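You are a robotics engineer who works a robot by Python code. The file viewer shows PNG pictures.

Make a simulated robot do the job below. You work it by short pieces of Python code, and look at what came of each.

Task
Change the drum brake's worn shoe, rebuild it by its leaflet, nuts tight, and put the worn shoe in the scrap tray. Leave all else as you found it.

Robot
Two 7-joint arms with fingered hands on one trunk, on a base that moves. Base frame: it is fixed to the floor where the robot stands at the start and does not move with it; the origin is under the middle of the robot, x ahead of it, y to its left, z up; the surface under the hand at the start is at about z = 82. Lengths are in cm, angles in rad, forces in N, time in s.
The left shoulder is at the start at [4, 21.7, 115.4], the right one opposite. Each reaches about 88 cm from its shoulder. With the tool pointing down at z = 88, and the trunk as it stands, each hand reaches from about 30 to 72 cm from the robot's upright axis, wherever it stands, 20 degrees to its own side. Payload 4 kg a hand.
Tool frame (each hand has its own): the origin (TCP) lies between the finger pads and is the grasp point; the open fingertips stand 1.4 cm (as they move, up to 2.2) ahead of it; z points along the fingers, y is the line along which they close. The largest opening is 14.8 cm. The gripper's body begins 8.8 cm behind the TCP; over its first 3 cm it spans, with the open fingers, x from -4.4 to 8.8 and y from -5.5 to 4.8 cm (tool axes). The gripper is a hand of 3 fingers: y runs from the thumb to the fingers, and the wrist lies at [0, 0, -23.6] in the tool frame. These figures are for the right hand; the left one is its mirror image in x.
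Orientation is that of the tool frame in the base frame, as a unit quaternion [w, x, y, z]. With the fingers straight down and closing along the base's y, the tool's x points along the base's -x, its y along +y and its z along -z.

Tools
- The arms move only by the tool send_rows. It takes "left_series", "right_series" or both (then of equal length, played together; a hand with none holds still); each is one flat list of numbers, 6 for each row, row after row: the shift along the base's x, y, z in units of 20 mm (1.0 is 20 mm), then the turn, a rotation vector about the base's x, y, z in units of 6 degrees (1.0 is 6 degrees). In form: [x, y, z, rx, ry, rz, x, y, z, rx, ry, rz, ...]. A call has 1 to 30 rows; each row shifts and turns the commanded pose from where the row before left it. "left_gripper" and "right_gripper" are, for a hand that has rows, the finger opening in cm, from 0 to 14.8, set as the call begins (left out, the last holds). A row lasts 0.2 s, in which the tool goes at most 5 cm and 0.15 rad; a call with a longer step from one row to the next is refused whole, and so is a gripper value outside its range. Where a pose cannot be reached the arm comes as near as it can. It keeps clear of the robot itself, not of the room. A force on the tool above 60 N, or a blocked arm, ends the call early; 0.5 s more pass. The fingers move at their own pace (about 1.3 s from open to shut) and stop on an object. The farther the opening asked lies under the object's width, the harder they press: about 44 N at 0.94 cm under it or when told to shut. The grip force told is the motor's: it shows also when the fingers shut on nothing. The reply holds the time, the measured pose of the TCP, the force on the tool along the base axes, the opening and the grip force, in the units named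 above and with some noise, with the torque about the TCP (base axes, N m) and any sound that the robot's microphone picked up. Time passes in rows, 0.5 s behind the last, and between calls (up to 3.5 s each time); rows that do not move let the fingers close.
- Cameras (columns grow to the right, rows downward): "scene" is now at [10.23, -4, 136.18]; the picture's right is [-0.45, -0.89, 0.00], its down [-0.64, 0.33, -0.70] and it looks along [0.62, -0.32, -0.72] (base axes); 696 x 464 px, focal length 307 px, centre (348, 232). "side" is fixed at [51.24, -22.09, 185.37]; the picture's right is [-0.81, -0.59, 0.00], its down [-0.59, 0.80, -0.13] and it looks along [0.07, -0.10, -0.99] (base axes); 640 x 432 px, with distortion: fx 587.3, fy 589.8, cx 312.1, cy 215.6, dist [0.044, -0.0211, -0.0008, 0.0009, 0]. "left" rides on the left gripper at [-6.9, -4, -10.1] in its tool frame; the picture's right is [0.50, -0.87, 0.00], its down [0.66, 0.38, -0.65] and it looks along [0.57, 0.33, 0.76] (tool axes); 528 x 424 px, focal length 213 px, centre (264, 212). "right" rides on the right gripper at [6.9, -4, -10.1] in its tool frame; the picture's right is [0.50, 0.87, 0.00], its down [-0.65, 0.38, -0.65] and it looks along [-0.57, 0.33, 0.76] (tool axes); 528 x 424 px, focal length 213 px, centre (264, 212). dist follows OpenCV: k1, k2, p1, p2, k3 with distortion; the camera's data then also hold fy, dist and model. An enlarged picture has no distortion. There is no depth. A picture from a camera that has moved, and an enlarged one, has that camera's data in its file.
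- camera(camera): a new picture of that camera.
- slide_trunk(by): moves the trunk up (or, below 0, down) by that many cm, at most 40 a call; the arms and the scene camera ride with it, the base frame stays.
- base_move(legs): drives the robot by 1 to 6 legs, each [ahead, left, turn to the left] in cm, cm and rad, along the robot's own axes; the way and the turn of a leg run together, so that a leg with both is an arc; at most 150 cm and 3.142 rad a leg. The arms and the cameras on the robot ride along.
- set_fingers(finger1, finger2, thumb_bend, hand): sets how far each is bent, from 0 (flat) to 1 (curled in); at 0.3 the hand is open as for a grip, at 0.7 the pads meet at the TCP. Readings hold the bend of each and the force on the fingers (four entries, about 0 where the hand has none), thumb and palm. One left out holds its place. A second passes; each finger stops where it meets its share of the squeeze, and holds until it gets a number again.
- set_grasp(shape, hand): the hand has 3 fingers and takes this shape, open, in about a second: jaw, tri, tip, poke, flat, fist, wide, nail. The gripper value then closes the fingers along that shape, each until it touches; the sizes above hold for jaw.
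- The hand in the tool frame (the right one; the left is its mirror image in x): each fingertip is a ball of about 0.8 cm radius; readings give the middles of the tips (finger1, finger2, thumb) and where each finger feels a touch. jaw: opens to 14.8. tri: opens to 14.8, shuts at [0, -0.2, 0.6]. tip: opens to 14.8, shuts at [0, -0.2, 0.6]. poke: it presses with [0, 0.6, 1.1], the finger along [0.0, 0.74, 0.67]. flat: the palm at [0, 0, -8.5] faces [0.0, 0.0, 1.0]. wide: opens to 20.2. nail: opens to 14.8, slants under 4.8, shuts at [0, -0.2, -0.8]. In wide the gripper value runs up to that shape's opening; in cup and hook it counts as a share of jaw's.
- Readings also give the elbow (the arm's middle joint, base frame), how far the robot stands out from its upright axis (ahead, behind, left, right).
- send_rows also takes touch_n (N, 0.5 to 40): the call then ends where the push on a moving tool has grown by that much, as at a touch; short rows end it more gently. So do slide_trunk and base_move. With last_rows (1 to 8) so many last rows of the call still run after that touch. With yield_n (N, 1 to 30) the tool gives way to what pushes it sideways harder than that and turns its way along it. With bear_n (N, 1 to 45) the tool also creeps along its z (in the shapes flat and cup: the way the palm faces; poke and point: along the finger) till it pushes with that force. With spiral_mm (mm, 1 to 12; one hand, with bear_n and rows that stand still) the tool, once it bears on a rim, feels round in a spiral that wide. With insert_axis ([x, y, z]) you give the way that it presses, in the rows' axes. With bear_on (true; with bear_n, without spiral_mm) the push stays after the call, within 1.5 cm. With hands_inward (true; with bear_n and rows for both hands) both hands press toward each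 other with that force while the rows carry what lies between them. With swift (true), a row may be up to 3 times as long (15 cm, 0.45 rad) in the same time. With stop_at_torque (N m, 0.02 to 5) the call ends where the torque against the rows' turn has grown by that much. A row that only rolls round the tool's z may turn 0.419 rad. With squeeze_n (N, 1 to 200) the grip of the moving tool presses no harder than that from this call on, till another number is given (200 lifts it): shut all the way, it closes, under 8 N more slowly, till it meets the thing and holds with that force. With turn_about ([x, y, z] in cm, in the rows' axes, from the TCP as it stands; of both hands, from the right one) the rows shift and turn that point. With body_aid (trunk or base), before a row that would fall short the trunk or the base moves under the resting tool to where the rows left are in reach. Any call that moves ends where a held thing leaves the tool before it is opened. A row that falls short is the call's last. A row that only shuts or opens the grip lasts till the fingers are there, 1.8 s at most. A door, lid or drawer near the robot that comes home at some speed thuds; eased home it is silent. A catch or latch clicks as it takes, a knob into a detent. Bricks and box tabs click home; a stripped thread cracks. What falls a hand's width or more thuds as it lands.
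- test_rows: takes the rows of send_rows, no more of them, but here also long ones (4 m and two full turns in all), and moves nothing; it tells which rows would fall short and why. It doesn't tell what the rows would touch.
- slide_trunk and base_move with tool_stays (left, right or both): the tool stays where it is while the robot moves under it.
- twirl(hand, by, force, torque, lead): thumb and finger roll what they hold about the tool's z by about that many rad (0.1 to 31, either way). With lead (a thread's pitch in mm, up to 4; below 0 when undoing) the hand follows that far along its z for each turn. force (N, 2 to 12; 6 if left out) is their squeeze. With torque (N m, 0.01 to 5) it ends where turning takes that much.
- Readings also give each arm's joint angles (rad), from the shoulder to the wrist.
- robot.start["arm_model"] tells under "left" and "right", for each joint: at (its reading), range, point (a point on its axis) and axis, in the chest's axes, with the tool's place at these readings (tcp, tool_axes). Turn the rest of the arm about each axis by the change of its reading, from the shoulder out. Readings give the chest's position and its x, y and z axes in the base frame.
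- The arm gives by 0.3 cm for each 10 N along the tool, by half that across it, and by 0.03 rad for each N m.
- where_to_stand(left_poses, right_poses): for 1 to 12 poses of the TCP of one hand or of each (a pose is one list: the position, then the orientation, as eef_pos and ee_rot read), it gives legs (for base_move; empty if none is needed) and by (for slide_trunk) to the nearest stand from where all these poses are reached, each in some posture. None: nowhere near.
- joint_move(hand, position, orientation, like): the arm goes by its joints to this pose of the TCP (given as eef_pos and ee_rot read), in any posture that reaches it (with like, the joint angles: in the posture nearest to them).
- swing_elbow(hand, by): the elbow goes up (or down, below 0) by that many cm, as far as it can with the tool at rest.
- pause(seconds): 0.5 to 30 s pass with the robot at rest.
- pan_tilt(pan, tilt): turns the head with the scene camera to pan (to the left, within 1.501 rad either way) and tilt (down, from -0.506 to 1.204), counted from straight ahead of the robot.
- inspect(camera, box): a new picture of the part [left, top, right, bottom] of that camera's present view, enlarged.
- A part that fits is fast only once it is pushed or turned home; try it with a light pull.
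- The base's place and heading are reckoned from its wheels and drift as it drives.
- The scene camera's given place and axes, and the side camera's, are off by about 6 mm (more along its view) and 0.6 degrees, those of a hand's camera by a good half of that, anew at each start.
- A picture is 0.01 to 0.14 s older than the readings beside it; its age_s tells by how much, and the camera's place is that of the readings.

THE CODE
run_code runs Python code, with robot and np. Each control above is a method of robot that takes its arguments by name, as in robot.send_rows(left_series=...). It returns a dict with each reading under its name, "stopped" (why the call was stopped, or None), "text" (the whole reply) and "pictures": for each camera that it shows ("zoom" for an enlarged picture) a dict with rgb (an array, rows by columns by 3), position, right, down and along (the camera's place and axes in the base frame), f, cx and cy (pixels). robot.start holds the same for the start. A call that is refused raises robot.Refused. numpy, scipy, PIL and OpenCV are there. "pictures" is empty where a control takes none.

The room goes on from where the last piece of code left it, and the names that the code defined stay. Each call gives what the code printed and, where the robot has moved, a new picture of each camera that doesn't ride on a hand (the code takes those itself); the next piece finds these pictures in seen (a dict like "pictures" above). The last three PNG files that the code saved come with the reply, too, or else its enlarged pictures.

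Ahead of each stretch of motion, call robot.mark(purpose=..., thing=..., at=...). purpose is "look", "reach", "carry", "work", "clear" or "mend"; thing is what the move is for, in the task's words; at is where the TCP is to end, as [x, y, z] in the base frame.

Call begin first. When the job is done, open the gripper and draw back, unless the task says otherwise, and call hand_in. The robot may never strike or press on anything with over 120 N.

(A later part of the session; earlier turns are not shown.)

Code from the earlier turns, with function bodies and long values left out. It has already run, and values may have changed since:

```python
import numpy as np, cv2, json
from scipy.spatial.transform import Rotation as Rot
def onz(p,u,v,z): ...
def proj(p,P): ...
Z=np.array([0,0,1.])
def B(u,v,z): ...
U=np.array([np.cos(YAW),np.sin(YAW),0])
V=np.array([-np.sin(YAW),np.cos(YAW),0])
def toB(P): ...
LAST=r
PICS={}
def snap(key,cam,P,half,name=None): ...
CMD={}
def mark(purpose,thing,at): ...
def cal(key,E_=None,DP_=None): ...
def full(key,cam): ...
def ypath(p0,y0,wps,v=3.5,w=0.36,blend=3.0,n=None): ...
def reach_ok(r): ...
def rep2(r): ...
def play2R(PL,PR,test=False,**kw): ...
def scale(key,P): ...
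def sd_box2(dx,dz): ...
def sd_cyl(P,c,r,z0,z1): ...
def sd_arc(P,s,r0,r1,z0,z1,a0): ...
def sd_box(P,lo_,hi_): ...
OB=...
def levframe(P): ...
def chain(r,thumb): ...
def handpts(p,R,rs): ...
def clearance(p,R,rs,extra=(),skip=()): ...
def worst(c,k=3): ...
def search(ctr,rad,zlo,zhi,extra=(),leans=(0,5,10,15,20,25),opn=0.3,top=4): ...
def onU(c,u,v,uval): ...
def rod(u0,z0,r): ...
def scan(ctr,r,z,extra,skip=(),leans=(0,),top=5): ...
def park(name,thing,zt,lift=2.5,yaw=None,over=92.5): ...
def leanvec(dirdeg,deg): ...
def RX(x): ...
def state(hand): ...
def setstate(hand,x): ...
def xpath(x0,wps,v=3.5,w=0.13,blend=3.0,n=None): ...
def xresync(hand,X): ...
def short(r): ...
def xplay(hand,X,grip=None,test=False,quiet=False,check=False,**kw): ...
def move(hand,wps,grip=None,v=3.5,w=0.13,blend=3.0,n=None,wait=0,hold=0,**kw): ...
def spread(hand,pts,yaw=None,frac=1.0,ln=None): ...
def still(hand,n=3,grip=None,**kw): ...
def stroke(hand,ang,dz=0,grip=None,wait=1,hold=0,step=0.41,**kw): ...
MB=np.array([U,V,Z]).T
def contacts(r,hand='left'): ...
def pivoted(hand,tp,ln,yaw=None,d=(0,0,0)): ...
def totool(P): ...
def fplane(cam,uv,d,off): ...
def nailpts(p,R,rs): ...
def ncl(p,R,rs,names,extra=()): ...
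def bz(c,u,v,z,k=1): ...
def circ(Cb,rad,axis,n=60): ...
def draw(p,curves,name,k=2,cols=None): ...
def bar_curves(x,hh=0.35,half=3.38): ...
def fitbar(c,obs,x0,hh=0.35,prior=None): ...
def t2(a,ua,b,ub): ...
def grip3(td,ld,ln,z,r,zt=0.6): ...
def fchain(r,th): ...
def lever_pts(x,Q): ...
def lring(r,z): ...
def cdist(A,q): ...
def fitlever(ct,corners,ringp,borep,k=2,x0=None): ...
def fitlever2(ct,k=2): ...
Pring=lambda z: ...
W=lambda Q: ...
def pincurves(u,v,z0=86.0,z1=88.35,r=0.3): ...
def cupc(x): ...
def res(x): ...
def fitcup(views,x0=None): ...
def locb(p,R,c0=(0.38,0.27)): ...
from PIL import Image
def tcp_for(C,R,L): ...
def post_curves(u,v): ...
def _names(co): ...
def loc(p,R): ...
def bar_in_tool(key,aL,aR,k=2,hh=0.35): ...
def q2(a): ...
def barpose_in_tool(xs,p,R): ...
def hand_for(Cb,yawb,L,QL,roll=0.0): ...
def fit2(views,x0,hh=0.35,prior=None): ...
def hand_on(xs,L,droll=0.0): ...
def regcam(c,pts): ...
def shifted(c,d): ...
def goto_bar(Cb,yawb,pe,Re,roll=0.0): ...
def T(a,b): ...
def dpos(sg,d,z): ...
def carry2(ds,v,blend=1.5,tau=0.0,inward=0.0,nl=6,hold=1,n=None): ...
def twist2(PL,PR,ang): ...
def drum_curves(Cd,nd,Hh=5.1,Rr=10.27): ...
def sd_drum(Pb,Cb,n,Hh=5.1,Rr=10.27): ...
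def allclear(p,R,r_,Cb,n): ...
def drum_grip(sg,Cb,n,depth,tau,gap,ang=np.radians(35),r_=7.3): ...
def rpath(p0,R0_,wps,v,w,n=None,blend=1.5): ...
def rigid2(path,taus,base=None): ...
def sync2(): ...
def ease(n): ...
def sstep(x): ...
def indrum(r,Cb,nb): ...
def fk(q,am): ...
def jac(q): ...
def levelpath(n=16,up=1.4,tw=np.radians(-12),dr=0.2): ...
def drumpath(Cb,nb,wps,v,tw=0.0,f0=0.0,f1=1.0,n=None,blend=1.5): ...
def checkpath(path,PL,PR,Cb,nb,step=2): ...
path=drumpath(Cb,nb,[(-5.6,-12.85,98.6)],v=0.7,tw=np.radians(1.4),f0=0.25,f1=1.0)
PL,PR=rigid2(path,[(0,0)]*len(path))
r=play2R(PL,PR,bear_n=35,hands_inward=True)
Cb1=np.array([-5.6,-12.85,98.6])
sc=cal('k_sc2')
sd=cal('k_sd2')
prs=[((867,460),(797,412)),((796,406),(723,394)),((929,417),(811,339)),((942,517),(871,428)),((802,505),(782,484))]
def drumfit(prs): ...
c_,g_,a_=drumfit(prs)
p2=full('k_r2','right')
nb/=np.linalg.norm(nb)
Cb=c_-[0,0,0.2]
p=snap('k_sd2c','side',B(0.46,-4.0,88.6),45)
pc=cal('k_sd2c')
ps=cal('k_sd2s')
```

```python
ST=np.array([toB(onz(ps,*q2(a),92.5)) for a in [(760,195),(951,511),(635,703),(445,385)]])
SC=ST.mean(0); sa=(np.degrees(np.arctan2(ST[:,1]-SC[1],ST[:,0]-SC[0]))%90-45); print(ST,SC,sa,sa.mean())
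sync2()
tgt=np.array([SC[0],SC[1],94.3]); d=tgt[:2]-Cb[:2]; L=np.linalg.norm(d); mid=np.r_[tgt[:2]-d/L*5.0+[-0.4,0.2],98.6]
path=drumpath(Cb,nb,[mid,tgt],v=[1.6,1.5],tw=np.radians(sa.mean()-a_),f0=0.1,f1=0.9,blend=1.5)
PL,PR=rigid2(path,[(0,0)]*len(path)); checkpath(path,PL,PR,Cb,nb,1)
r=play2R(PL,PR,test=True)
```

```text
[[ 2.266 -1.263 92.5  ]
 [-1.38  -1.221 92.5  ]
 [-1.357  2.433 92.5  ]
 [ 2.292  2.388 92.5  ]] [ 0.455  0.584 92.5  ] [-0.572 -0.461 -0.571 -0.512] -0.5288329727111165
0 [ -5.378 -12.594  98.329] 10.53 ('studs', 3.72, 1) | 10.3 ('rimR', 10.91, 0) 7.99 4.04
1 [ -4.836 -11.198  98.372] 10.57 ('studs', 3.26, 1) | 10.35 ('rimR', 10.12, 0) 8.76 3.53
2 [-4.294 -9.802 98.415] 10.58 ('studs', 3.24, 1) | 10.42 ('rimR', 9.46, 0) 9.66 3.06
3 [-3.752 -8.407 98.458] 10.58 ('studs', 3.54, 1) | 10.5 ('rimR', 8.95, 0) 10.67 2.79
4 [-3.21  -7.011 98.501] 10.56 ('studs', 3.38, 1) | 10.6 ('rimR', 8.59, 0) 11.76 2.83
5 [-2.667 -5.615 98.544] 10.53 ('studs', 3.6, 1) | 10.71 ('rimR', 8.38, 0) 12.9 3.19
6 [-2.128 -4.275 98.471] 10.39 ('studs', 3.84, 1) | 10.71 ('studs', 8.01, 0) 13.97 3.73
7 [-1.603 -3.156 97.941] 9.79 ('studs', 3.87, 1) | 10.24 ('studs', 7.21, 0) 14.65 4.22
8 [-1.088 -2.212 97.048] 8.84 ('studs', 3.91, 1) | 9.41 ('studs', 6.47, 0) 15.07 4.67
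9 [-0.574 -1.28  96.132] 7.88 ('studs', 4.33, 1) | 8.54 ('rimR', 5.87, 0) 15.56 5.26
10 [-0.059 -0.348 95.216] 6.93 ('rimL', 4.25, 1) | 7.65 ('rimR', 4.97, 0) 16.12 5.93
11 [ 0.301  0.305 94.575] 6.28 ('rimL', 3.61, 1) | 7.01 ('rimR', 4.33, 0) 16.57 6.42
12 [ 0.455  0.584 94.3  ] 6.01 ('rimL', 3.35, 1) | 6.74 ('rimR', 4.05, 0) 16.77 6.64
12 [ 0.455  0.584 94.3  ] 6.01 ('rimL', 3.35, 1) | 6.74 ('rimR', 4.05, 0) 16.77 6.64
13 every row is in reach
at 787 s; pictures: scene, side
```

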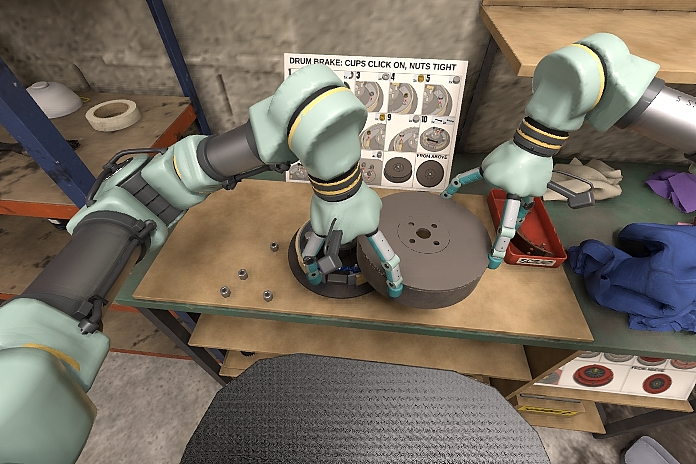

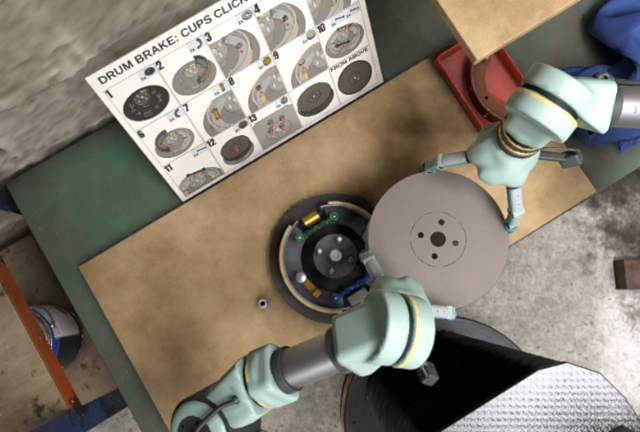

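```python
mark('carry','drum',PL[-1][0])
r=play2R(PL,PR,bear_n=37,hands_inward=True)
rep2(r); print('plan',toB(PL[-1][0]),toB(PR[-1][0]))
snap('k_sc3','scene',B(0.45,0.58,94.3),50); snap('k_sd3','side',B(0.45,0.58,94.3),45)
sc=cal('k_sc3'); sd=cal('k_sd3')
cv=[circ((u,v,94.5),0.46,(0,0,1)) for u,v,_ in ST]
draw(sc,cv,'a.png',k=2); draw(sd,cv,'b.png',k=2)
```

```text
left B [-2.691  8.114 93.09 ] yaw -3.108 tilt [-0.029 -0.256] F(t,a,z) [ 0.722 -0.882  1.   ] T [-0.04, 0.0, -0.01] ff [0.5, 0.0] tips [[-6.35, 3.67, 0.48], [6.34, 3.66, 0.5]] touch z [1.22]
right B [ 2.92  -6.477 93.81 ] yaw 0.031 tilt [-0.047  0.23 ] F(t,a,z) [ 0.541 -0.328  0.9  ] T [0.01, 0.0, -0.02] ff [0.0, 0.0] tips [[6.48, 3.69, 0.61], [-6.45, 3.71, 0.7]] touch z []
790.7 None []
plan [-3.834 10.327 92.376] [ 4.185 -9.257 93.06 ]
at 791 s; pictures: scene, side, a.png, b.png
```

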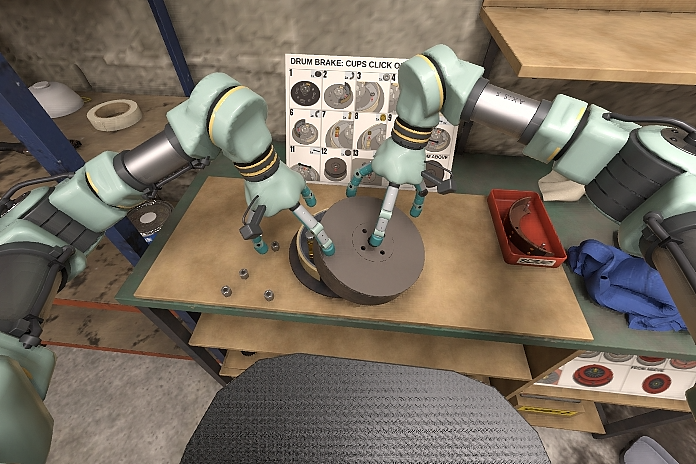

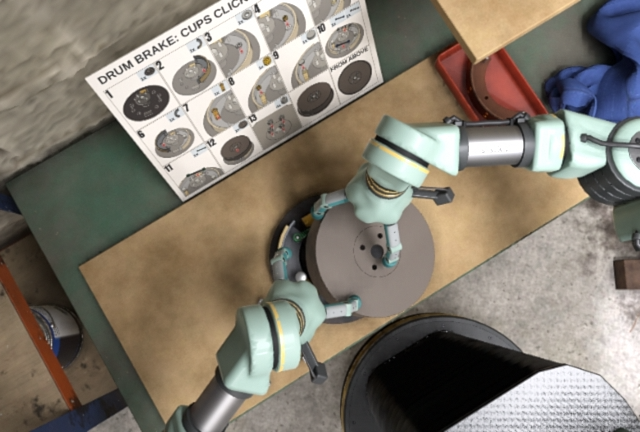

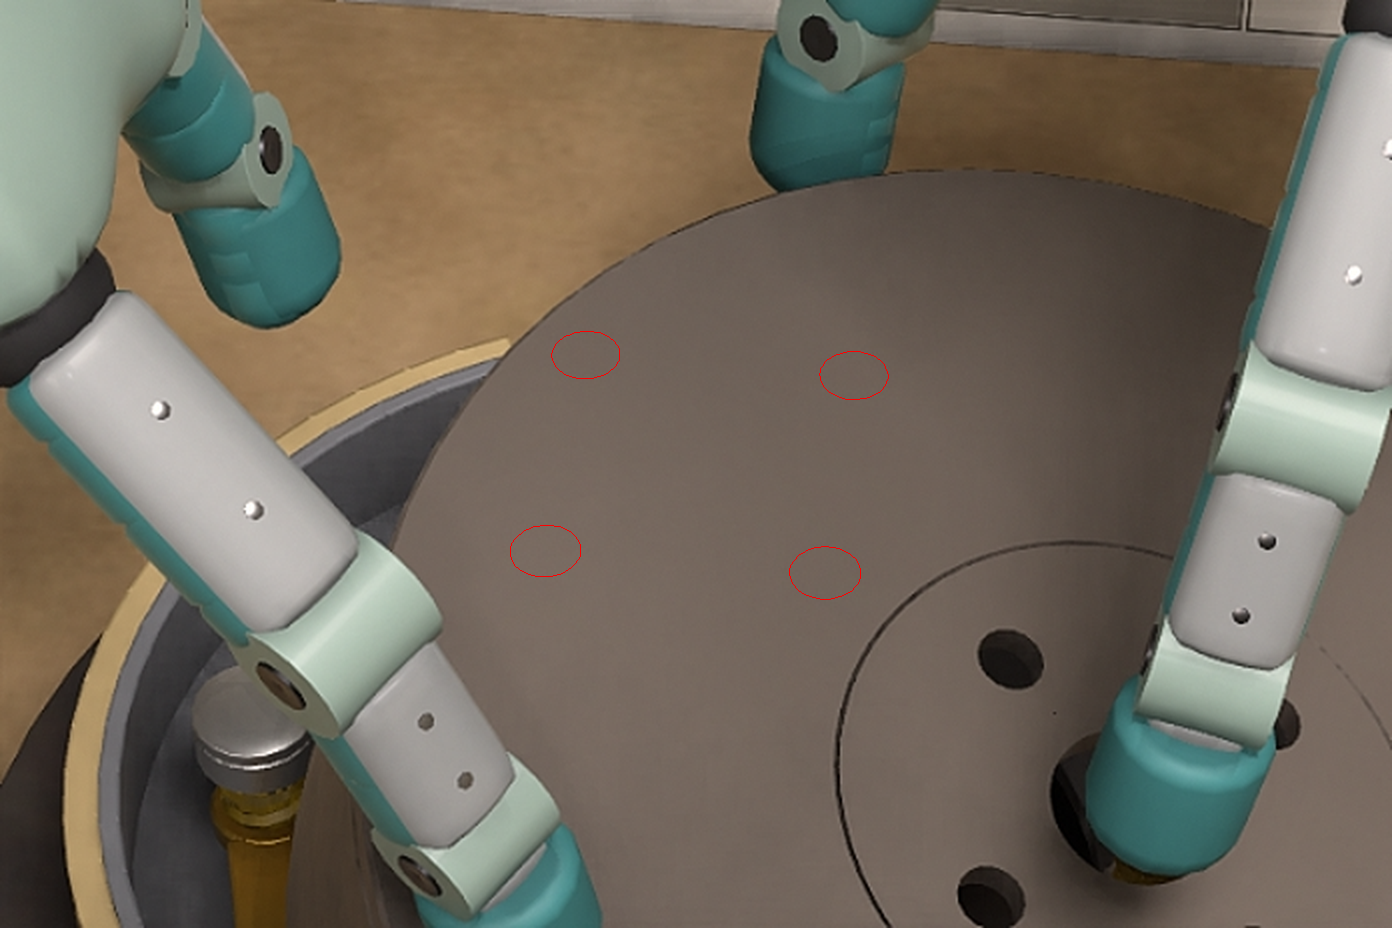

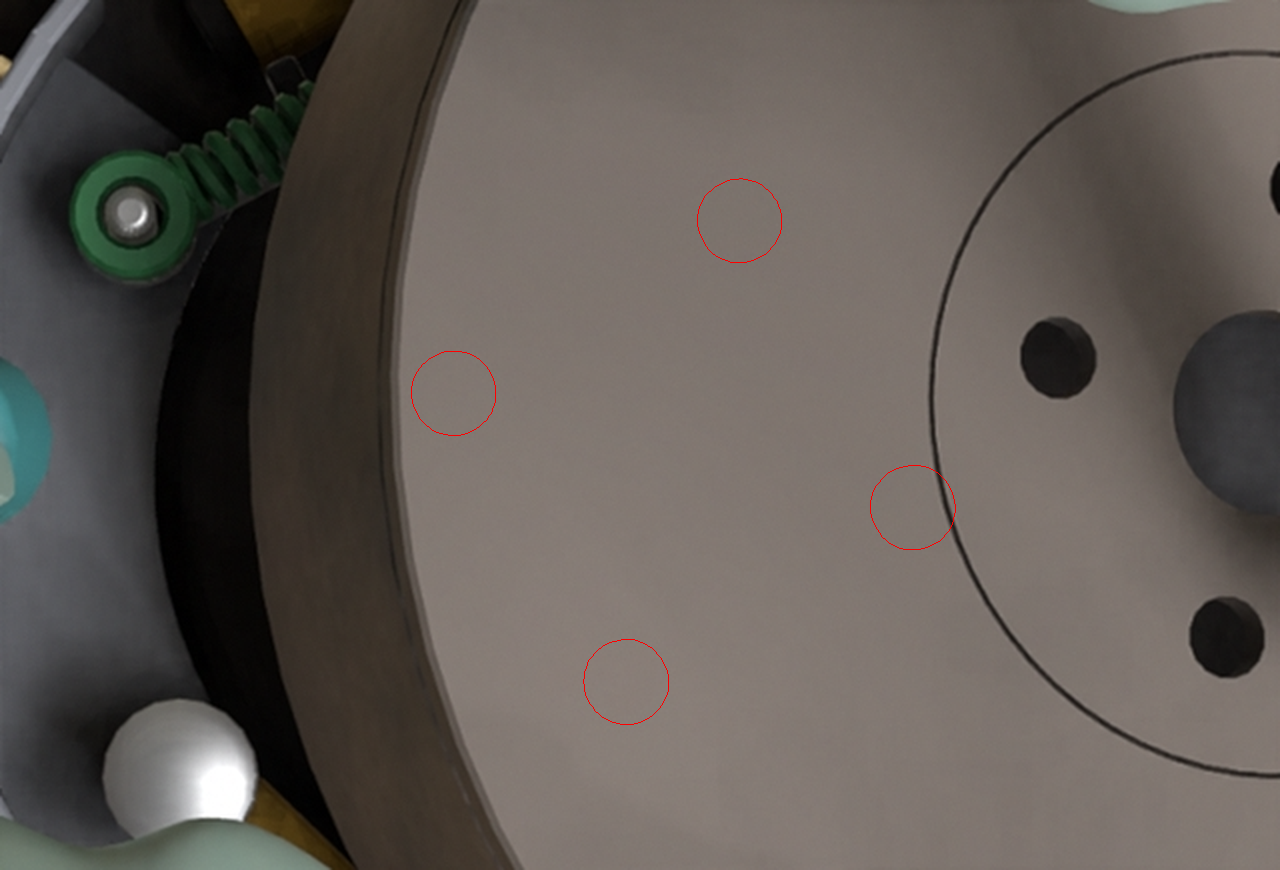

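```python
print(LAST['text'])
snap('k_sc4','scene',B(-1,-3,90),95,'a.png'); snap('k_sd4','side',B(-1,-3,90),115,'b.png')
Image.fromarray(PICS['k_sc4']['rgb']).resize((1392,928),Image.LANCZOS).save('a.png')
Image.fromarray(PICS['k_sd4']['rgb']).resize((1280,PICS['k_sd4']['rgb'].shape[0]*2),Image.LANCZOS).save('b.png')
p=full('k_l4','left'); p2=full('k_r4','right')
Image.fromarray(np.hstack([p['rgb'],p2['rgb']])).resize((1584,636),Image.LANCZOS).save('c.png')
```

```text
time_s: 790.7
left_eef_pos: [51.97, -20.37, 93.09]
left_ee_rot: [0.129, 0.991, 0.019, -0.017]
left_force: [0.9, -0.7, 1.0]
left_wrist_torque: [-0.04, 0.0, -0.01]
left_grip_width: 12.97
left_gripper_force: 0.0
left_shape: nail
left_bend: [0.35, 0.35, 0.35]
left_finger forces: [0.5, 0.0, 0.0, 0.0, 0.0, 0.1]
left_fingertips: [[-6.35, 3.67, 0.48], [6.34, 3.66, 0.5], [-0.02, -7.33, 0.56]]
left_touch: [[-6.14, 3.4, 1.22], -, -]
left_joint angles: [1.185, 0.684, -0.988, 1.997, -2.442, 2.143, 2.461]
left_elbow: [49.54, 11.42, 105.59]
right_eef_pos: [51.66, -36.0, 93.81]
right_ee_rot: [-0.022, -0.013, 0.993, 0.116]
right_force: [0.6, -0.2, 0.9]
right_wrist_torque: [0.01, 0.0, -0.02]
right_grip_width: 13.2
right_gripper_force: 0.0
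right_shape: jaw
right_bend: [0.34, 0.34, 0.34]
right_finger forces: [0.0, 0.0, 0.1, 0.0, 0.0, 0.0]
right_fingertips: [[6.48, 3.69, 0.61], [-6.45, 3.71, 0.7], [0.0, -7.59, 0.63]]
right_joint angles: [1.538, 0.264, -1.452, 1.375, -2.025, 1.887, 1.658]
right_elbow: [29.42, -57.17, 114.37]
left joints allow a turn about the tool's z of: [5.76, -0.873]
right joints allow a turn about the tool's z of: [1.745, -4.712]
trunk travel left (down, up): [-32.3, 18.2]
robot x, y, heading: [3.11, -15.69, -0.402]
stands out: [61.1, 27.6, 50.5, 35.1]
chest position: [3.8, -15.66, 115.1]
chest axes: [[0.922, -0.3872, -0.0049], [0.3872, 0.922, -0.0008], [0.0048, -0.0012, 1.0]]
head pan, tilt: [0.12, 0.848]
at 791 s; pictures: a.png, b.png, c.png
```

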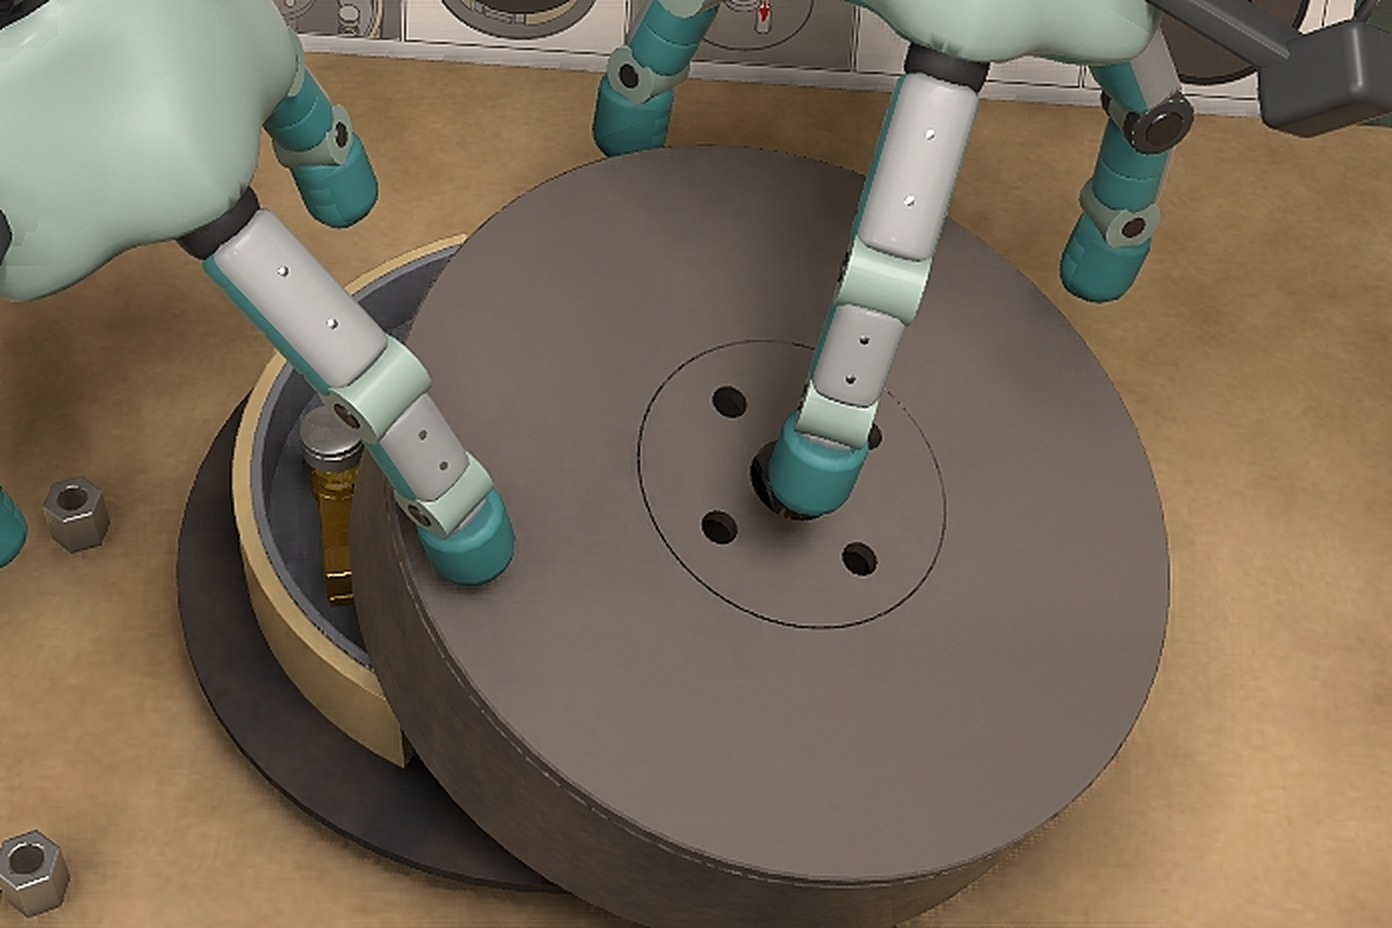

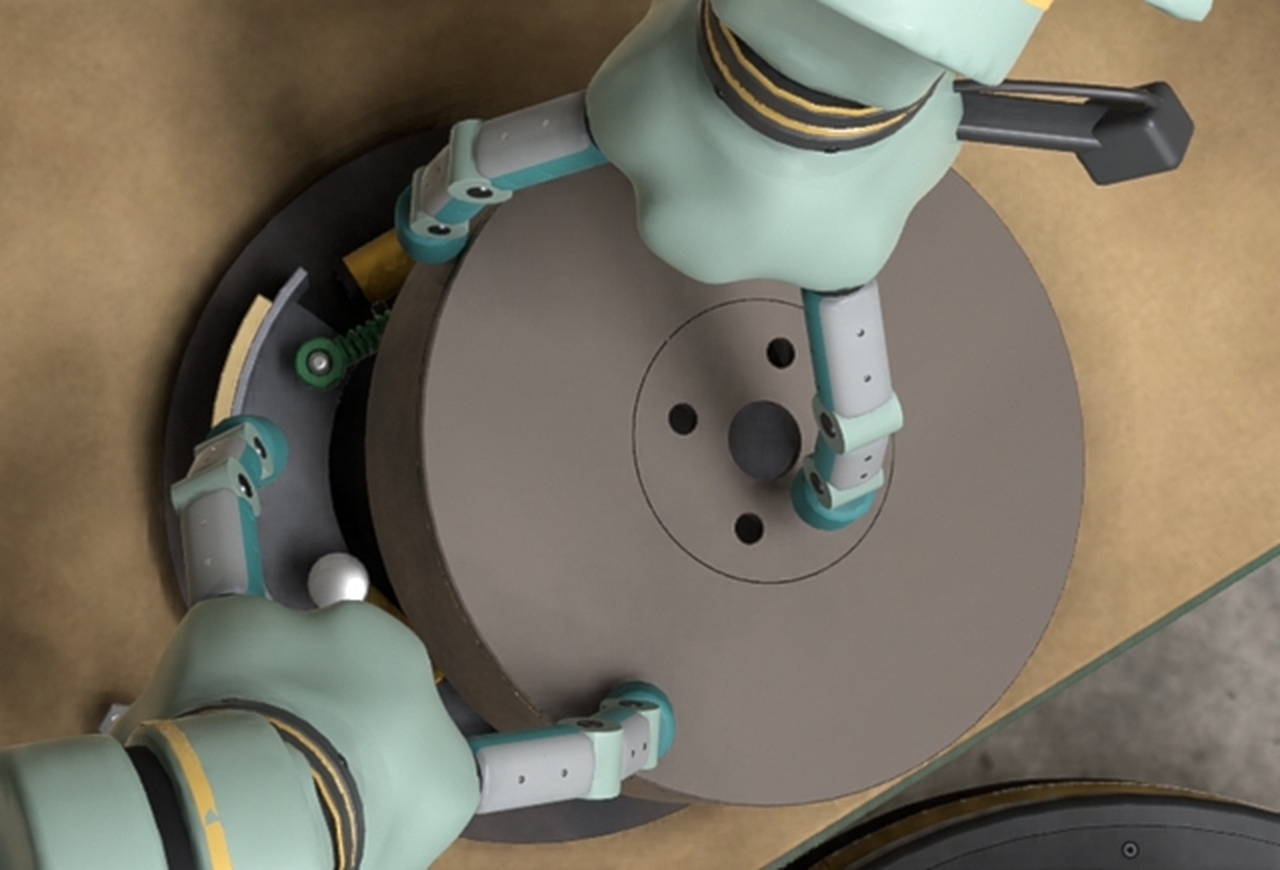

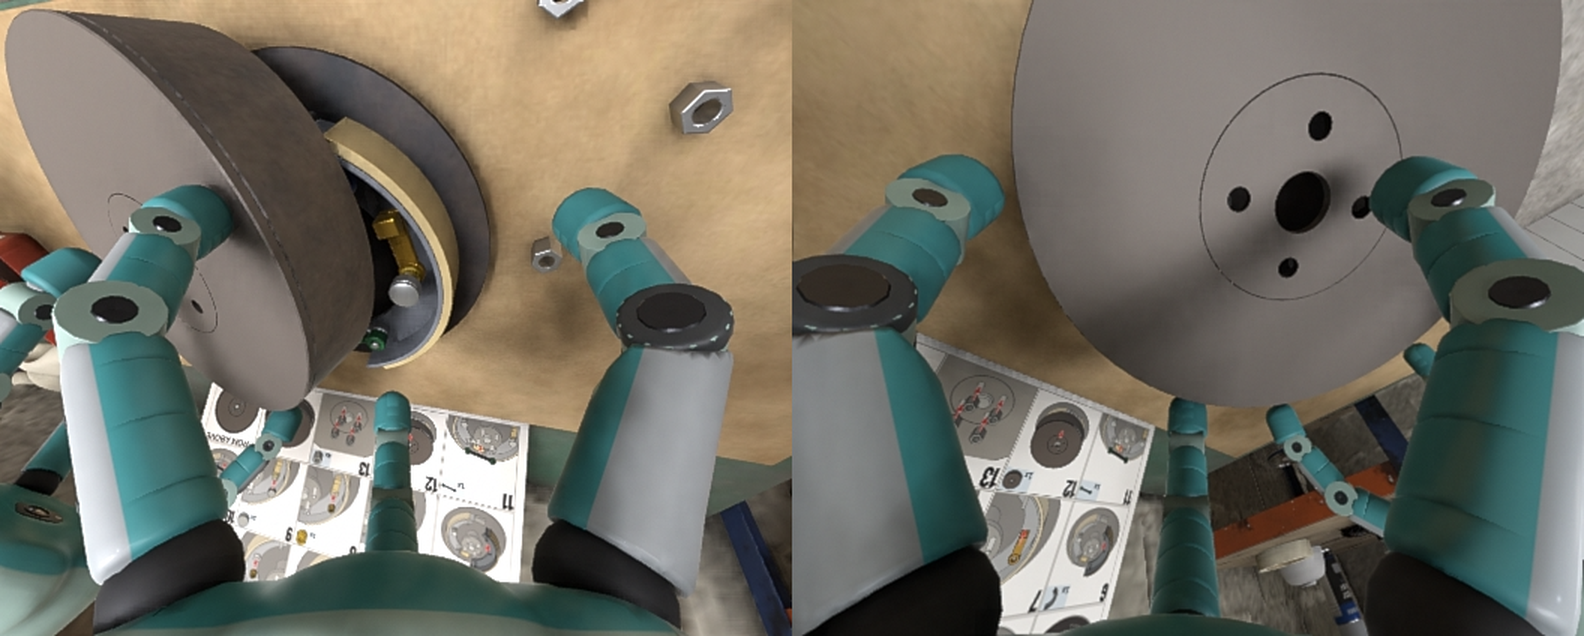

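```python
sc=cal('k_sc4'); sd=cal('k_sd4')
for a,b in [((729,402),(682,419)),((719,527),(749,528))]: print(T(a,b))
from scipy.optimize import least_squares
def holes3(x):
    C=x[:3]; n=np.array([x[3],x[4],1.]); n/=np.linalg.norm(n); Q=Rot.align_vectors([n],[[0,0,1.]])[0].as_matrix()
    return C,n,[C+Q@np.array([2.59*np.cos(x[5]+np.pi/4+k*np.pi/2),2.59*np.sin(x[5]+np.pi/4+k*np.pi/2),0]) for k in range(4)]
def fitdrum(x0,obs,edges):
    # obs: (cam,k,px2); k=0 (+u+v),1 (-u+v),2 (-u-v),3 (+u-v), 4 centre ; edges: (cam,radius,depth,[px2])
    def res(x):
        C,n,H=holes3(x); H=H+[C]; o=[]
        for cam,k,px in obs: o+=list((proj(cam,B(*H[k]))[0]-np.array(q2(px)))*2)
        for cam,rad,dep,pts in edges:
            uv=proj(cam,circ(C-dep*n,rad,n,1440))
            for px in pts: o.append(np.min(np.linalg.norm(uv-np.array(q2(px)),axis=1)))
        return np.array(o)
    s=least_squares(res,x0,diff_step=1e-3,x_scale=[1,1,1,.1,.1,.1]); print('rms',np.sqrt(np.mean(s.fun**2)).round(2)); return s.x
obs=[(sc,0,(729,402)),(sc,1,(719,527)),(sc,2,(859,559)),(sd,0,(682,419)),(sd,1,(749,528)),(sd,3,(780,353)),(sd,4,(765,439))]
ed=[(sc,10.27,0,[(720,145),(1169,570),(1100,765),(840,880),(600,805),(466,236),(1060,315)]),(sd,10.27,0,[(1085,460),(770,804),(424,440),(1000,712),(1020,250)])]
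xd=fitdrum(np.array([-2,-7,91.5,-0.1,-0.3,0.01]),obs,ed); C,n,H=holes3(xd); print(C,n,np.degrees(xd[5]),np.degrees(np.arccos(n[2])))
cv=drum_curves(C,n)+[circ(h,0.46,n) for h in H]
draw(sc,cv,'a.png'); draw(sd,cv,'b.png')
e=circ(C-5.1*n,10.27,n,73); eb=np.array([toB(x) for x in e]); print('low',eb[eb[:,2].argmin()],'high',eb[eb[:,2].argmax()])
for s in ST: d=np.r_[s[:2],92.5]-C; a=d@n; print('stud',s[:2],'below top',-a,'radial',np.linalg.norm(d-a*n))
```

```text
(array([-0.76, -3.64, 92.4 ]), [0.0, 0.0])
(array([-4.38, -3.67, 91.85]), [0.01, 0.01])
rms 1.59
[-2.517 -5.407 91.641] [-0.149 -0.281  0.948] 1.3228705651917632 18.55022845001704
low [ -6.456 -12.5    83.539] high [ 2.942  4.555 90.073]
stud [ 2.266 -1.263] below top 1.0632294052811135 radial 6.296844035699
stud [-1.38  -1.221] below top 0.5318046367236806 radial 4.389077733030016
stud [-1.357  2.433] below top 1.5624211799821728 radial 7.816623784249126
stud [2.292 2.388] below top 2.093433068826191 radial 8.957563238189973
at 791 s; pictures: a.png, b.png
```

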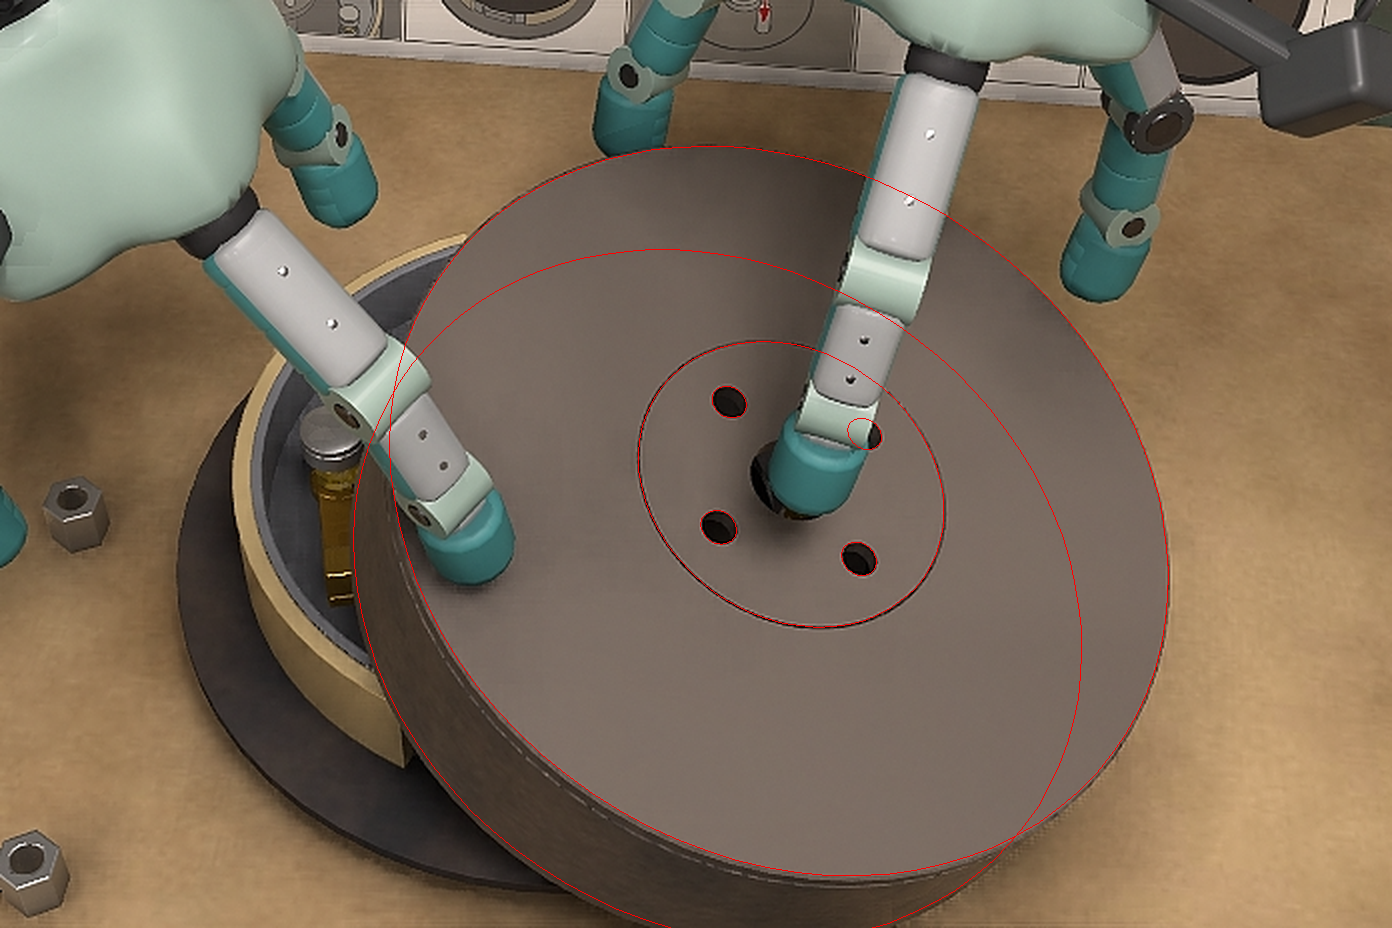

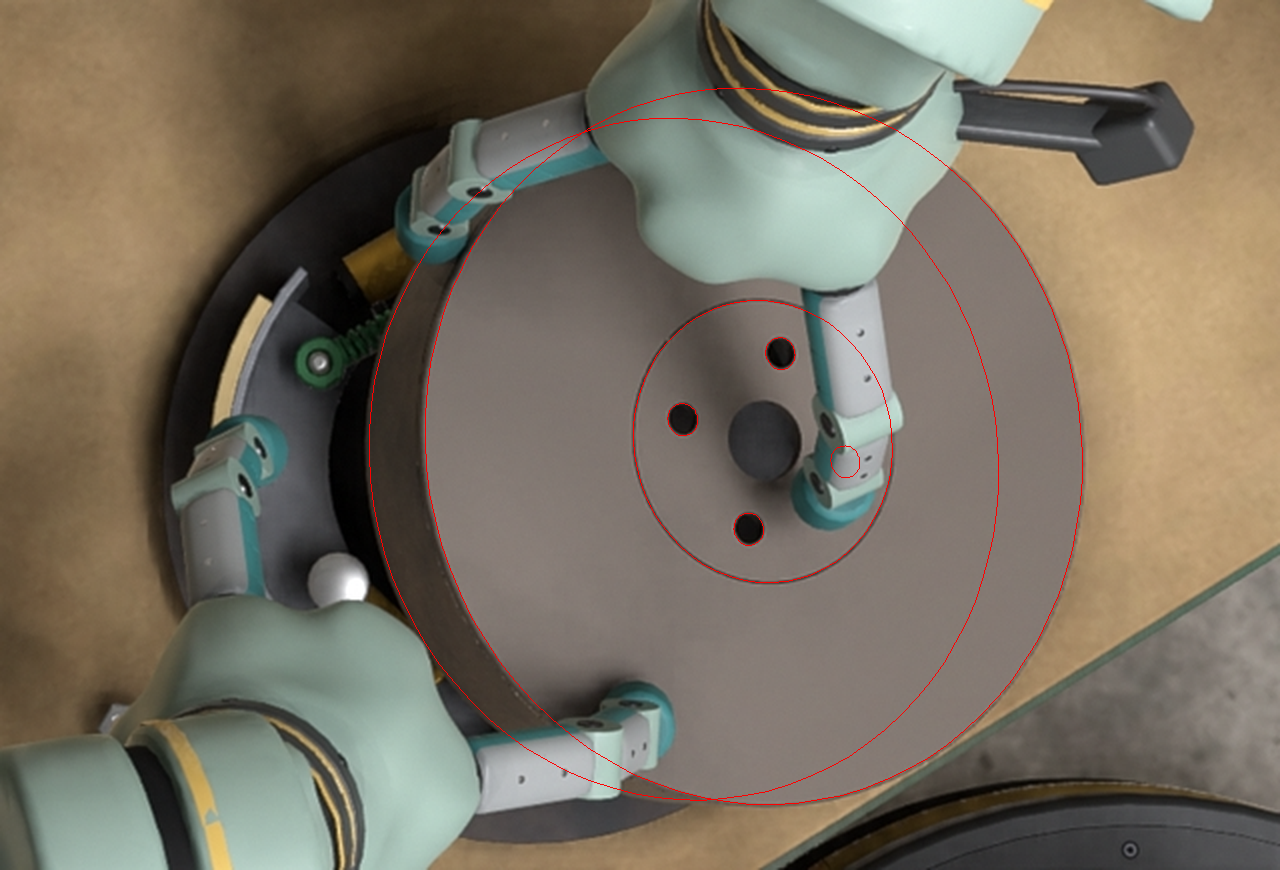

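```python
DC=C-np.array([0,0,0.18]); DN=n.copy(); DTW=xd[5]
sync2()
for ang in (23,30,35,42,50):
  for tau in (0.17,):
    o=[]
    for sg in (1,-1):
        p,R,ax=drum_grip(sg,DC,DN,2.7,tau,0.0,np.radians(ang),7.35); a=allclear(p,R,7.35,DC,DN); o.append((toB(p).round(1),a['drum'],a['board'],a['brake'],a['tray'],a['shelf']))
    print(ang,tau,o)
print(OB.keys() if isinstance(OB,dict) else OB)
```

```text
23 0.17 [(array([-7.3,  6.8, 91.4]), [0.0, -0.0, 8.68], 4.97, ('flange', 1.78, 1), 35.65, 31.5), (array([  3.1, -16. ,  86.3]), [0.0, -0.0, 8.68], -1.04, ('rimR', 3.03, 0), 8.33, 7.76)]
30 0.17 [(array([-8.7,  6.1, 91. ]), [0.0, -0.0, 8.68], 4.54, ('flange', 2.02, 1), 34.79, 32.06), (array([  4.4, -15.4,  86.7]), [0.0, -0.0, 8.68], -0.42, ('rimR', 2.54, 0), 9.47, 6.11)]
35 0.17 [(array([-9.6,  5.6, 90.7]), [0.0, -0.0, 8.68], 4.23, ('flange', 2.27, 1), 34.11, 32.37), (array([  5.4, -14.8,  87. ]), [0.0, -0.0, 8.68], 0.07, ('rimR', 2.23, 0), 10.45, 5.02)]
42 0.17 [(array([-10.8,   4.7,  90.3]), [0.0, -0.0, 8.68], 3.81, ('flange', 2.75, 1), 33.09, 32.71), (array([  6.5, -13.9,  87.5]), [0.0, -0.0, 8.68], 0.77, ('rimR', 1.88, 0), 12.04, 3.66)]
50 0.17 [(array([-12. ,   3.5,  89.7]), [0.0, -0.0, 8.68], 3.34, ('rimL', 2.67, 1), 31.81, 32.92), (array([  7.7, -12.7,  88. ]), [0.0, -0.0, 8.68], 1.62, ('rimR', 1.7, 0), 14.13, 2.64)]
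dict_keys(['flange', 'hubcol', 'studs', 'rimL', 'rimR', 'webL', 'webR', 'wcyl', 'anchor', 'posts', 'plate'])
at 791 s; pictures: none, as the robot has not moved
```

```python
BC=np.array([SC[0],SC[1],0.0])
def drumclear(Cb,n):
    out={}; pts=[]
    for rad,dep in ((9.55,5.1),(9.9,5.1),(10.27,5.1),(9.55,4),(9.55,3),(9.55,2),(9.55,1)):
        pts.append(np.array([toB(x) for x in circ(Cb-dep*n,rad,n,145)]))
    P_=np.vstack(pts); L_=P_-BC
    for k,f in OB.items(): out[k]=float(f(L_).min())
    for k,c in (('cupR',(0,-6.6)),('cupL',(0,6.6))):
        q=np.c_[np.hypot(L_[:,0]-c[0],L_[:,1]-c[1])-0.9,L_[:,2]-88.65]; out[k]=float((np.linalg.norm(np.maximum(q,0),axis=1)+np.minimum(q.max(1),0)).min())
    out['board']=float(P_[:,2].min()-83.3)
    out['studtop']=min(float(-(np.r_[s[:2],92.35]-Cb)@n-0.5-0.3*np.hypot(n[0],n[1])) for s in ST)
    return {k:round(v,2) for k,v in sorted(out.items(),key=lambda kv:kv[1])[:6]}
print(drumclear(DC,DN))
hd=-DN[:2]/np.linalg.norm(DN[:2]); th0=np.arccos(DN[2]); Bot0=DC-5.1*DN
def dpose(f,th,hover):
    n=np.r_[-hd*np.sin(th),np.cos(th)]; b=Bot0[:2]+(SC[:2]-Bot0[:2])*f
    c=np.r_[b,0]+5.1*n; g=min(-(np.r_[s[:2],92.35]-c)@n-0.5-0.3*np.sin(th) for s in ST)
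    return c+np.array([0,0,(hover-g)/n[2]]),n
for f,th in ((0,th0),(0.2,0.29),(0.4,0.255),(0.6,0.22),(0.8,0.18),(0.9,0.15),(1,0.12),(1,0.06),(1,0)):
    c,n=dpose(f,th,0.0); c2,_=dpose(f,th,0.4); print(f,round(th,2),c.round(2),drumclear(c,n)); print('      hover',drumclear(c2,n))
```

```text
{'rimR': -0.2, 'rimL': -0.15, 'studtop': -0.09, 'board': 0.06, 'studs': 0.19, 'flange': 0.44}
0 0.32 [-2.52 -5.41 91.56] {'rimR': -0.19, 'rimL': -0.15, 'studtop': 0.0, 'board': 0.16, 'studs': 0.27, 'flange': 0.44}
      hover {'rimL': 0.08, 'rimR': 0.12, 'studtop': 0.4, 'studs': 0.43, 'flange': 0.44, 'board': 0.58}
0.2 0.29 [-2.   -4.35 92.05] {'rimL': -0.02, 'studtop': 0.0, 'rimR': 0.01, 'board': 0.93, 'cupL': 1.15, 'posts': 1.25}
      hover {'rimL': 0.24, 'rimR': 0.3, 'studtop': 0.4, 'board': 1.34, 'posts': 1.49, 'cupL': 1.55}
0.4 0.26 [-1.47 -3.29 92.46] {'studtop': -0.0, 'rimL': 0.08, 'rimR': 0.1, 'cupL': 1.07, 'plate': 1.58, 'board': 1.63}
      hover {'studtop': 0.4, 'rimL': 0.42, 'rimR': 0.42, 'cupL': 1.47, 'plate': 1.88, 'posts': 1.92}
0.6 0.22 [-0.95 -2.22 92.78] {'studtop': 0.0, 'rimR': 0.21, 'rimL': 0.25, 'cupL': 1.05, 'plate': 1.64, 'posts': 1.81}
      hover {'studtop': 0.4, 'rimR': 0.5, 'rimL': 0.54, 'cupL': 1.45, 'plate': 2.05, 'posts': 2.2}
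0.8 0.18 [-0.41 -1.13 93.01] {'studtop': 0.0, 'rimR': 0.29, 'rimL': 0.4, 'cupL': 1.34, 'anchor': 1.85, 'webR': 1.86}
      hover {'studtop': 0.4, 'rimR': 0.5, 'rimL': 0.62, 'cupL': 1.64, 'webR': 2.03, 'anchor': 2.12}
0.9 0.15 [-0.12 -0.54 93.08] {'studtop': -0.0, 'rimR': 0.32, 'rimL': 0.47, 'webR': 1.58, 'cupL': 1.65, 'anchor': 1.75}
      hover {'studtop': 0.4, 'rimR': 0.46, 'rimL': 0.61, 'webR': 1.76, 'cupL': 1.85, 'anchor': 2.06}
1 0.12 [ 0.17  0.04 93.11] {'studtop': -0.0, 'rimR': 0.28, 'rimL': 0.55, 'webR': 1.31, 'anchor': 1.69, 'cupR': 2.0}
      hover {'rimR': 0.28, 'studtop': 0.4, 'rimL': 0.55, 'webR': 1.59, 'cupR': 2.0, 'anchor': 2.03}
1 0.06 [ 0.31  0.31 93.  ] {'studtop': 0.0, 'rimR': 0.33, 'rimL': 0.55, 'webR': 1.64, 'anchor': 1.89, 'cupR': 2.04}
      hover {'rimR': 0.33, 'studtop': 0.4, 'rimL': 0.55, 'webR': 1.96, 'cupR': 2.04, 'cupL': 2.04}
1 0 [ 0.46  0.58 92.85] {'studtop': 0.0, 'rimR': 0.35, 'rimL': 0.55, 'wcyl': 1.81, 'webL': 1.98, 'webR': 1.98}
      hover {'rimR': 0.35, 'studtop': 0.4, 'rimL': 0.55, 'cupR': 2.05, 'cupL': 2.05, 'wcyl': 2.13}
at 791 s; pictures: none, as the robot has not moved
```

```python
ANG=np.radians(40); DEP=2.7; TAU={'left':0.18,'right':0.15}
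sync2()
W={}
for h,sg in (('left',1),('right',-1)):
    p0,R0h=CMD[h]
    g=lambda dep,gap: drum_grip(sg,DC,DN,dep,TAU[h],gap,ANG,7.35)[:2]
    w=[g(-1.4,1.1),g(DEP,0.45)]
    if h=='left': w=[(p0+[0,0,1.2]+0.8*V-0.5*U,R0h)]+w
    else: w=[(p0+[0,0,0.3]-1.5*V+1.0*U,R0h)]+w
    W[h]=w
n_=14
PL=rpath(*CMD['left'],W['left'],v=[1.5,1.8,1.0],w=0.12,n=n_,blend=1.0); PR=rpath(*CMD['right'],W['right'],v=[2.0,2.0,1.0],w=0.12,n=n_,blend=1.0)
for i in range(n_):
    a=allclear(*PL[i],7.35,DC,DN); b=allclear(*PR[i],7.35,DC,DN); print(i,toB(PL[i][0]).round(1),a['drum'],a['brake'],a['board'],'|',toB(PR[i][0]).round(1),b['drum'],b['board'],b['shelf'])
r=play2R(PL,PR,test=True)
def lowpath(Cb,nb,n=16,fend=0.93,thend=0.11,hover=0.8,tw=0.0):
    C0=B(*Cb); n0=MB@nb; path=[]
    for s in ease(n):
        f=fend*max(0,(s-0.12)/0.88); th=th0+(thend-th0)*(0.75*s+0.25*s*s) ; c,nn=dpose(f,th,hover*min(1,s/0.18))
        Q=Rot.from_rotvec(MB@nn*tw*s).as_matrix()@Rot.align_vectors([MB@nn],[n0])[0].as_matrix(); path.append((Q,B(*c)-Q@C0))
    return path
path=lowpath(DC,DN,tw=np.radians(sa.mean())-DTW)
gl=drum_grip(1,DC,DN,DEP,TAU['left'],-0.9,ANG,7.35)[:2]; gr=drum_grip(-1,DC,DN,DEP,TAU['right'],-0.9,ANG,7.35)[:2]
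QL,QR=rigid2(path,[(0,0)]*len(path),{'left':gl,'right':gr})
r=play2R([PL[6],PL[-1],gl]+QL,[PR[6],PR[-1],gr]+QR,test=True)
qq=np.array(LAST['left_joint angles']); prev=CMD['left']
for k,(pp,RR) in enumerate(PL+[gl]+QL):
    d=np.r_[(pp-prev[0])/20,Rot.from_matrix(RR@prev[1].T).as_rotvec()]; qq=qq+np.linalg.pinv(jac(qq))@d; prev=(pp,RR)
    if k in (13,14,20,30): print(np.round(qq,2))
checkpath(path,QL,QR,DC,DN,3)
```

```text
0 [-2.9  8.4 93.5] [0.23, 3.64, 8.57] ('studs', 4.58, 1) 6.9 | [ 3.3 -7.  93.9] [0.22, 2.49, 1.07] 7.46 8.58
1 [-3.6  8.7 94.2] [0.8, 3.89, 9.17] ('studs', 4.91, 1) 7.68 | [ 4.  -8.4 93.9] [0.42, 2.71, 2.42] 7.45 6.99
2 [-4.9  8.1 94.3] [0.84, 3.22, 9.08] ('studs', 4.54, 1) 8.0 | [ 4.4 -9.7 93.5] [0.31, 2.41, 3.68] 6.9 5.16
3 [-6.2  7.4 94.3] [0.81, 2.55, 9.02] ('studs', 4.41, 1) 8.27 | [  4.8 -11.1  93. ] [0.32, 2.05, 5.02] 6.34 3.42
4 [-7.6  6.7 94.3] [0.77, 1.96, 9.07] ('studs', 4.19, 1) 8.53 | [  5.3 -12.5  92.5] [0.48, 1.67, 6.4] 5.8 1.98
5 [-8.9  6.  94.4] [0.77, 1.49, 9.24] ('studs', 3.89, 1) 8.77 | [  5.7 -13.9  92. ] [0.76, 1.27, 7.78] 5.29 1.09
6 [-10.3   5.3  94.4] [0.95, 1.28, 9.51] ('studs', 4.01, 1) 8.4 | [  6.1 -15.3  91.5] [1.14, 0.95, 9.15] 4.81 1.07
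7 [-11.5   4.8  94.3] [1.23, 1.29, 9.83] ('studs', 4.38, 1) 7.93 | [  6.3 -16.   90.9] [1.19, 1.16, 9.9] 4.25 1.55
8 [-11.6   4.7  93.6] [0.93, 0.93, 9.81] ('studs', 4.11, 1) 7.2 | [  6.4 -15.8  90.2] [0.82, 0.81, 9.82] 3.55 1.94
9 [-11.4   4.9  92.8] [0.7, 0.7, 9.68] ('studs', 3.69, 1) 6.4 | [  6.4 -15.5  89.5] [0.68, 0.67, 9.7] 2.84 2.37
10 [-11.1   5.   92. ] [0.59, 0.59, 9.55] ('studs', 3.4, 1) 5.59 | [  6.4 -15.2  88.8] [0.58, 0.57, 9.58] 2.13 2.85
11 [-10.9   5.1  91.2] [0.48, 0.48, 9.42] ('studs', 3.26, 1) 4.79 | [  6.5 -14.9  88.1] [0.48, 0.47, 9.46] 1.42 3.36
12 [-10.8   5.2  90.7] [0.41, 0.4, 9.25] ('flange', 3.13, 1) 4.22 | [  6.5 -14.7  87.6] [0.41, 0.4, 9.18] 0.93 3.74
13 [-10.7   5.3  90.4] [0.37, 0.37, 9.1] ('flange', 3.02, 1) 3.98 | [  6.5 -14.6  87.4] [0.38, 0.37, 9.04] 0.72 3.91
14 left hand would fall short: row 11 (row 11: joint 5, 7 at its end (1 is at the shoulder); short by 0.9 cm and 0.0 rad; another posture of the arm reaches the last pose; with body_aid the robot looks for a place from which the rows are in reach)
19 left hand would fall short: row 2, 3, 4 (row 2: joint 5, 7 at its end (1 is at the shoulder); short by 1.0 cm and 0.017 rad; another posture of the arm reaches the last pose; with body_aid the robot looks for a place from which the rows are in reach)
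[ 1.38  0.48 -1.43  2.39 -2.93  2.53  3.06]
[ 1.38  0.46 -1.44  2.35 -2.93  2.52  3.05]
[ 1.35  0.54 -1.33  2.34 -2.85  2.47  2.98]
[ 1.22  0.72 -1.12  2.28 -2.68  2.3   2.83]
0 [-2.505 -5.385 91.735] 4.1 ('flange', 1.92, 1) | 1.16 ('rimR', 1.57, 0) 12.33 4.2
3 [-2.177 -4.721 92.778] 5.22 ('studs', 2.47, 1) | 2.36 ('rimR', 2.28, 0) 13.13 3.17
6 [-1.592 -3.532 93.232] 5.78 ('rimR', 2.83, 0) | 3.03 ('rimR', 2.48, 0) 14.24 2.95
9 [-0.994 -2.321 93.577] 6.23 ('rimR', 3.22, 0) | 3.64 ('rimR', 2.62, 0) 15.34 3.43
12 [-0.385 -1.086 93.795] 6.11 ('rimL', 2.72, 0) | 4.18 ('rimR', 2.1, 1) 16.45 4.6
15 [ 0.038 -0.229 93.861] 5.88 ('rimL', 2.43, 0) | 4.5 ('rimR', 1.82, 1) 17.22 5.71
15 [ 0.038 -0.229 93.861] 5.88 ('rimL', 2.43, 0) | 4.5 ('rimR', 1.82, 1) 17.22 5.71
at 791 s; pictures: scene, side
```

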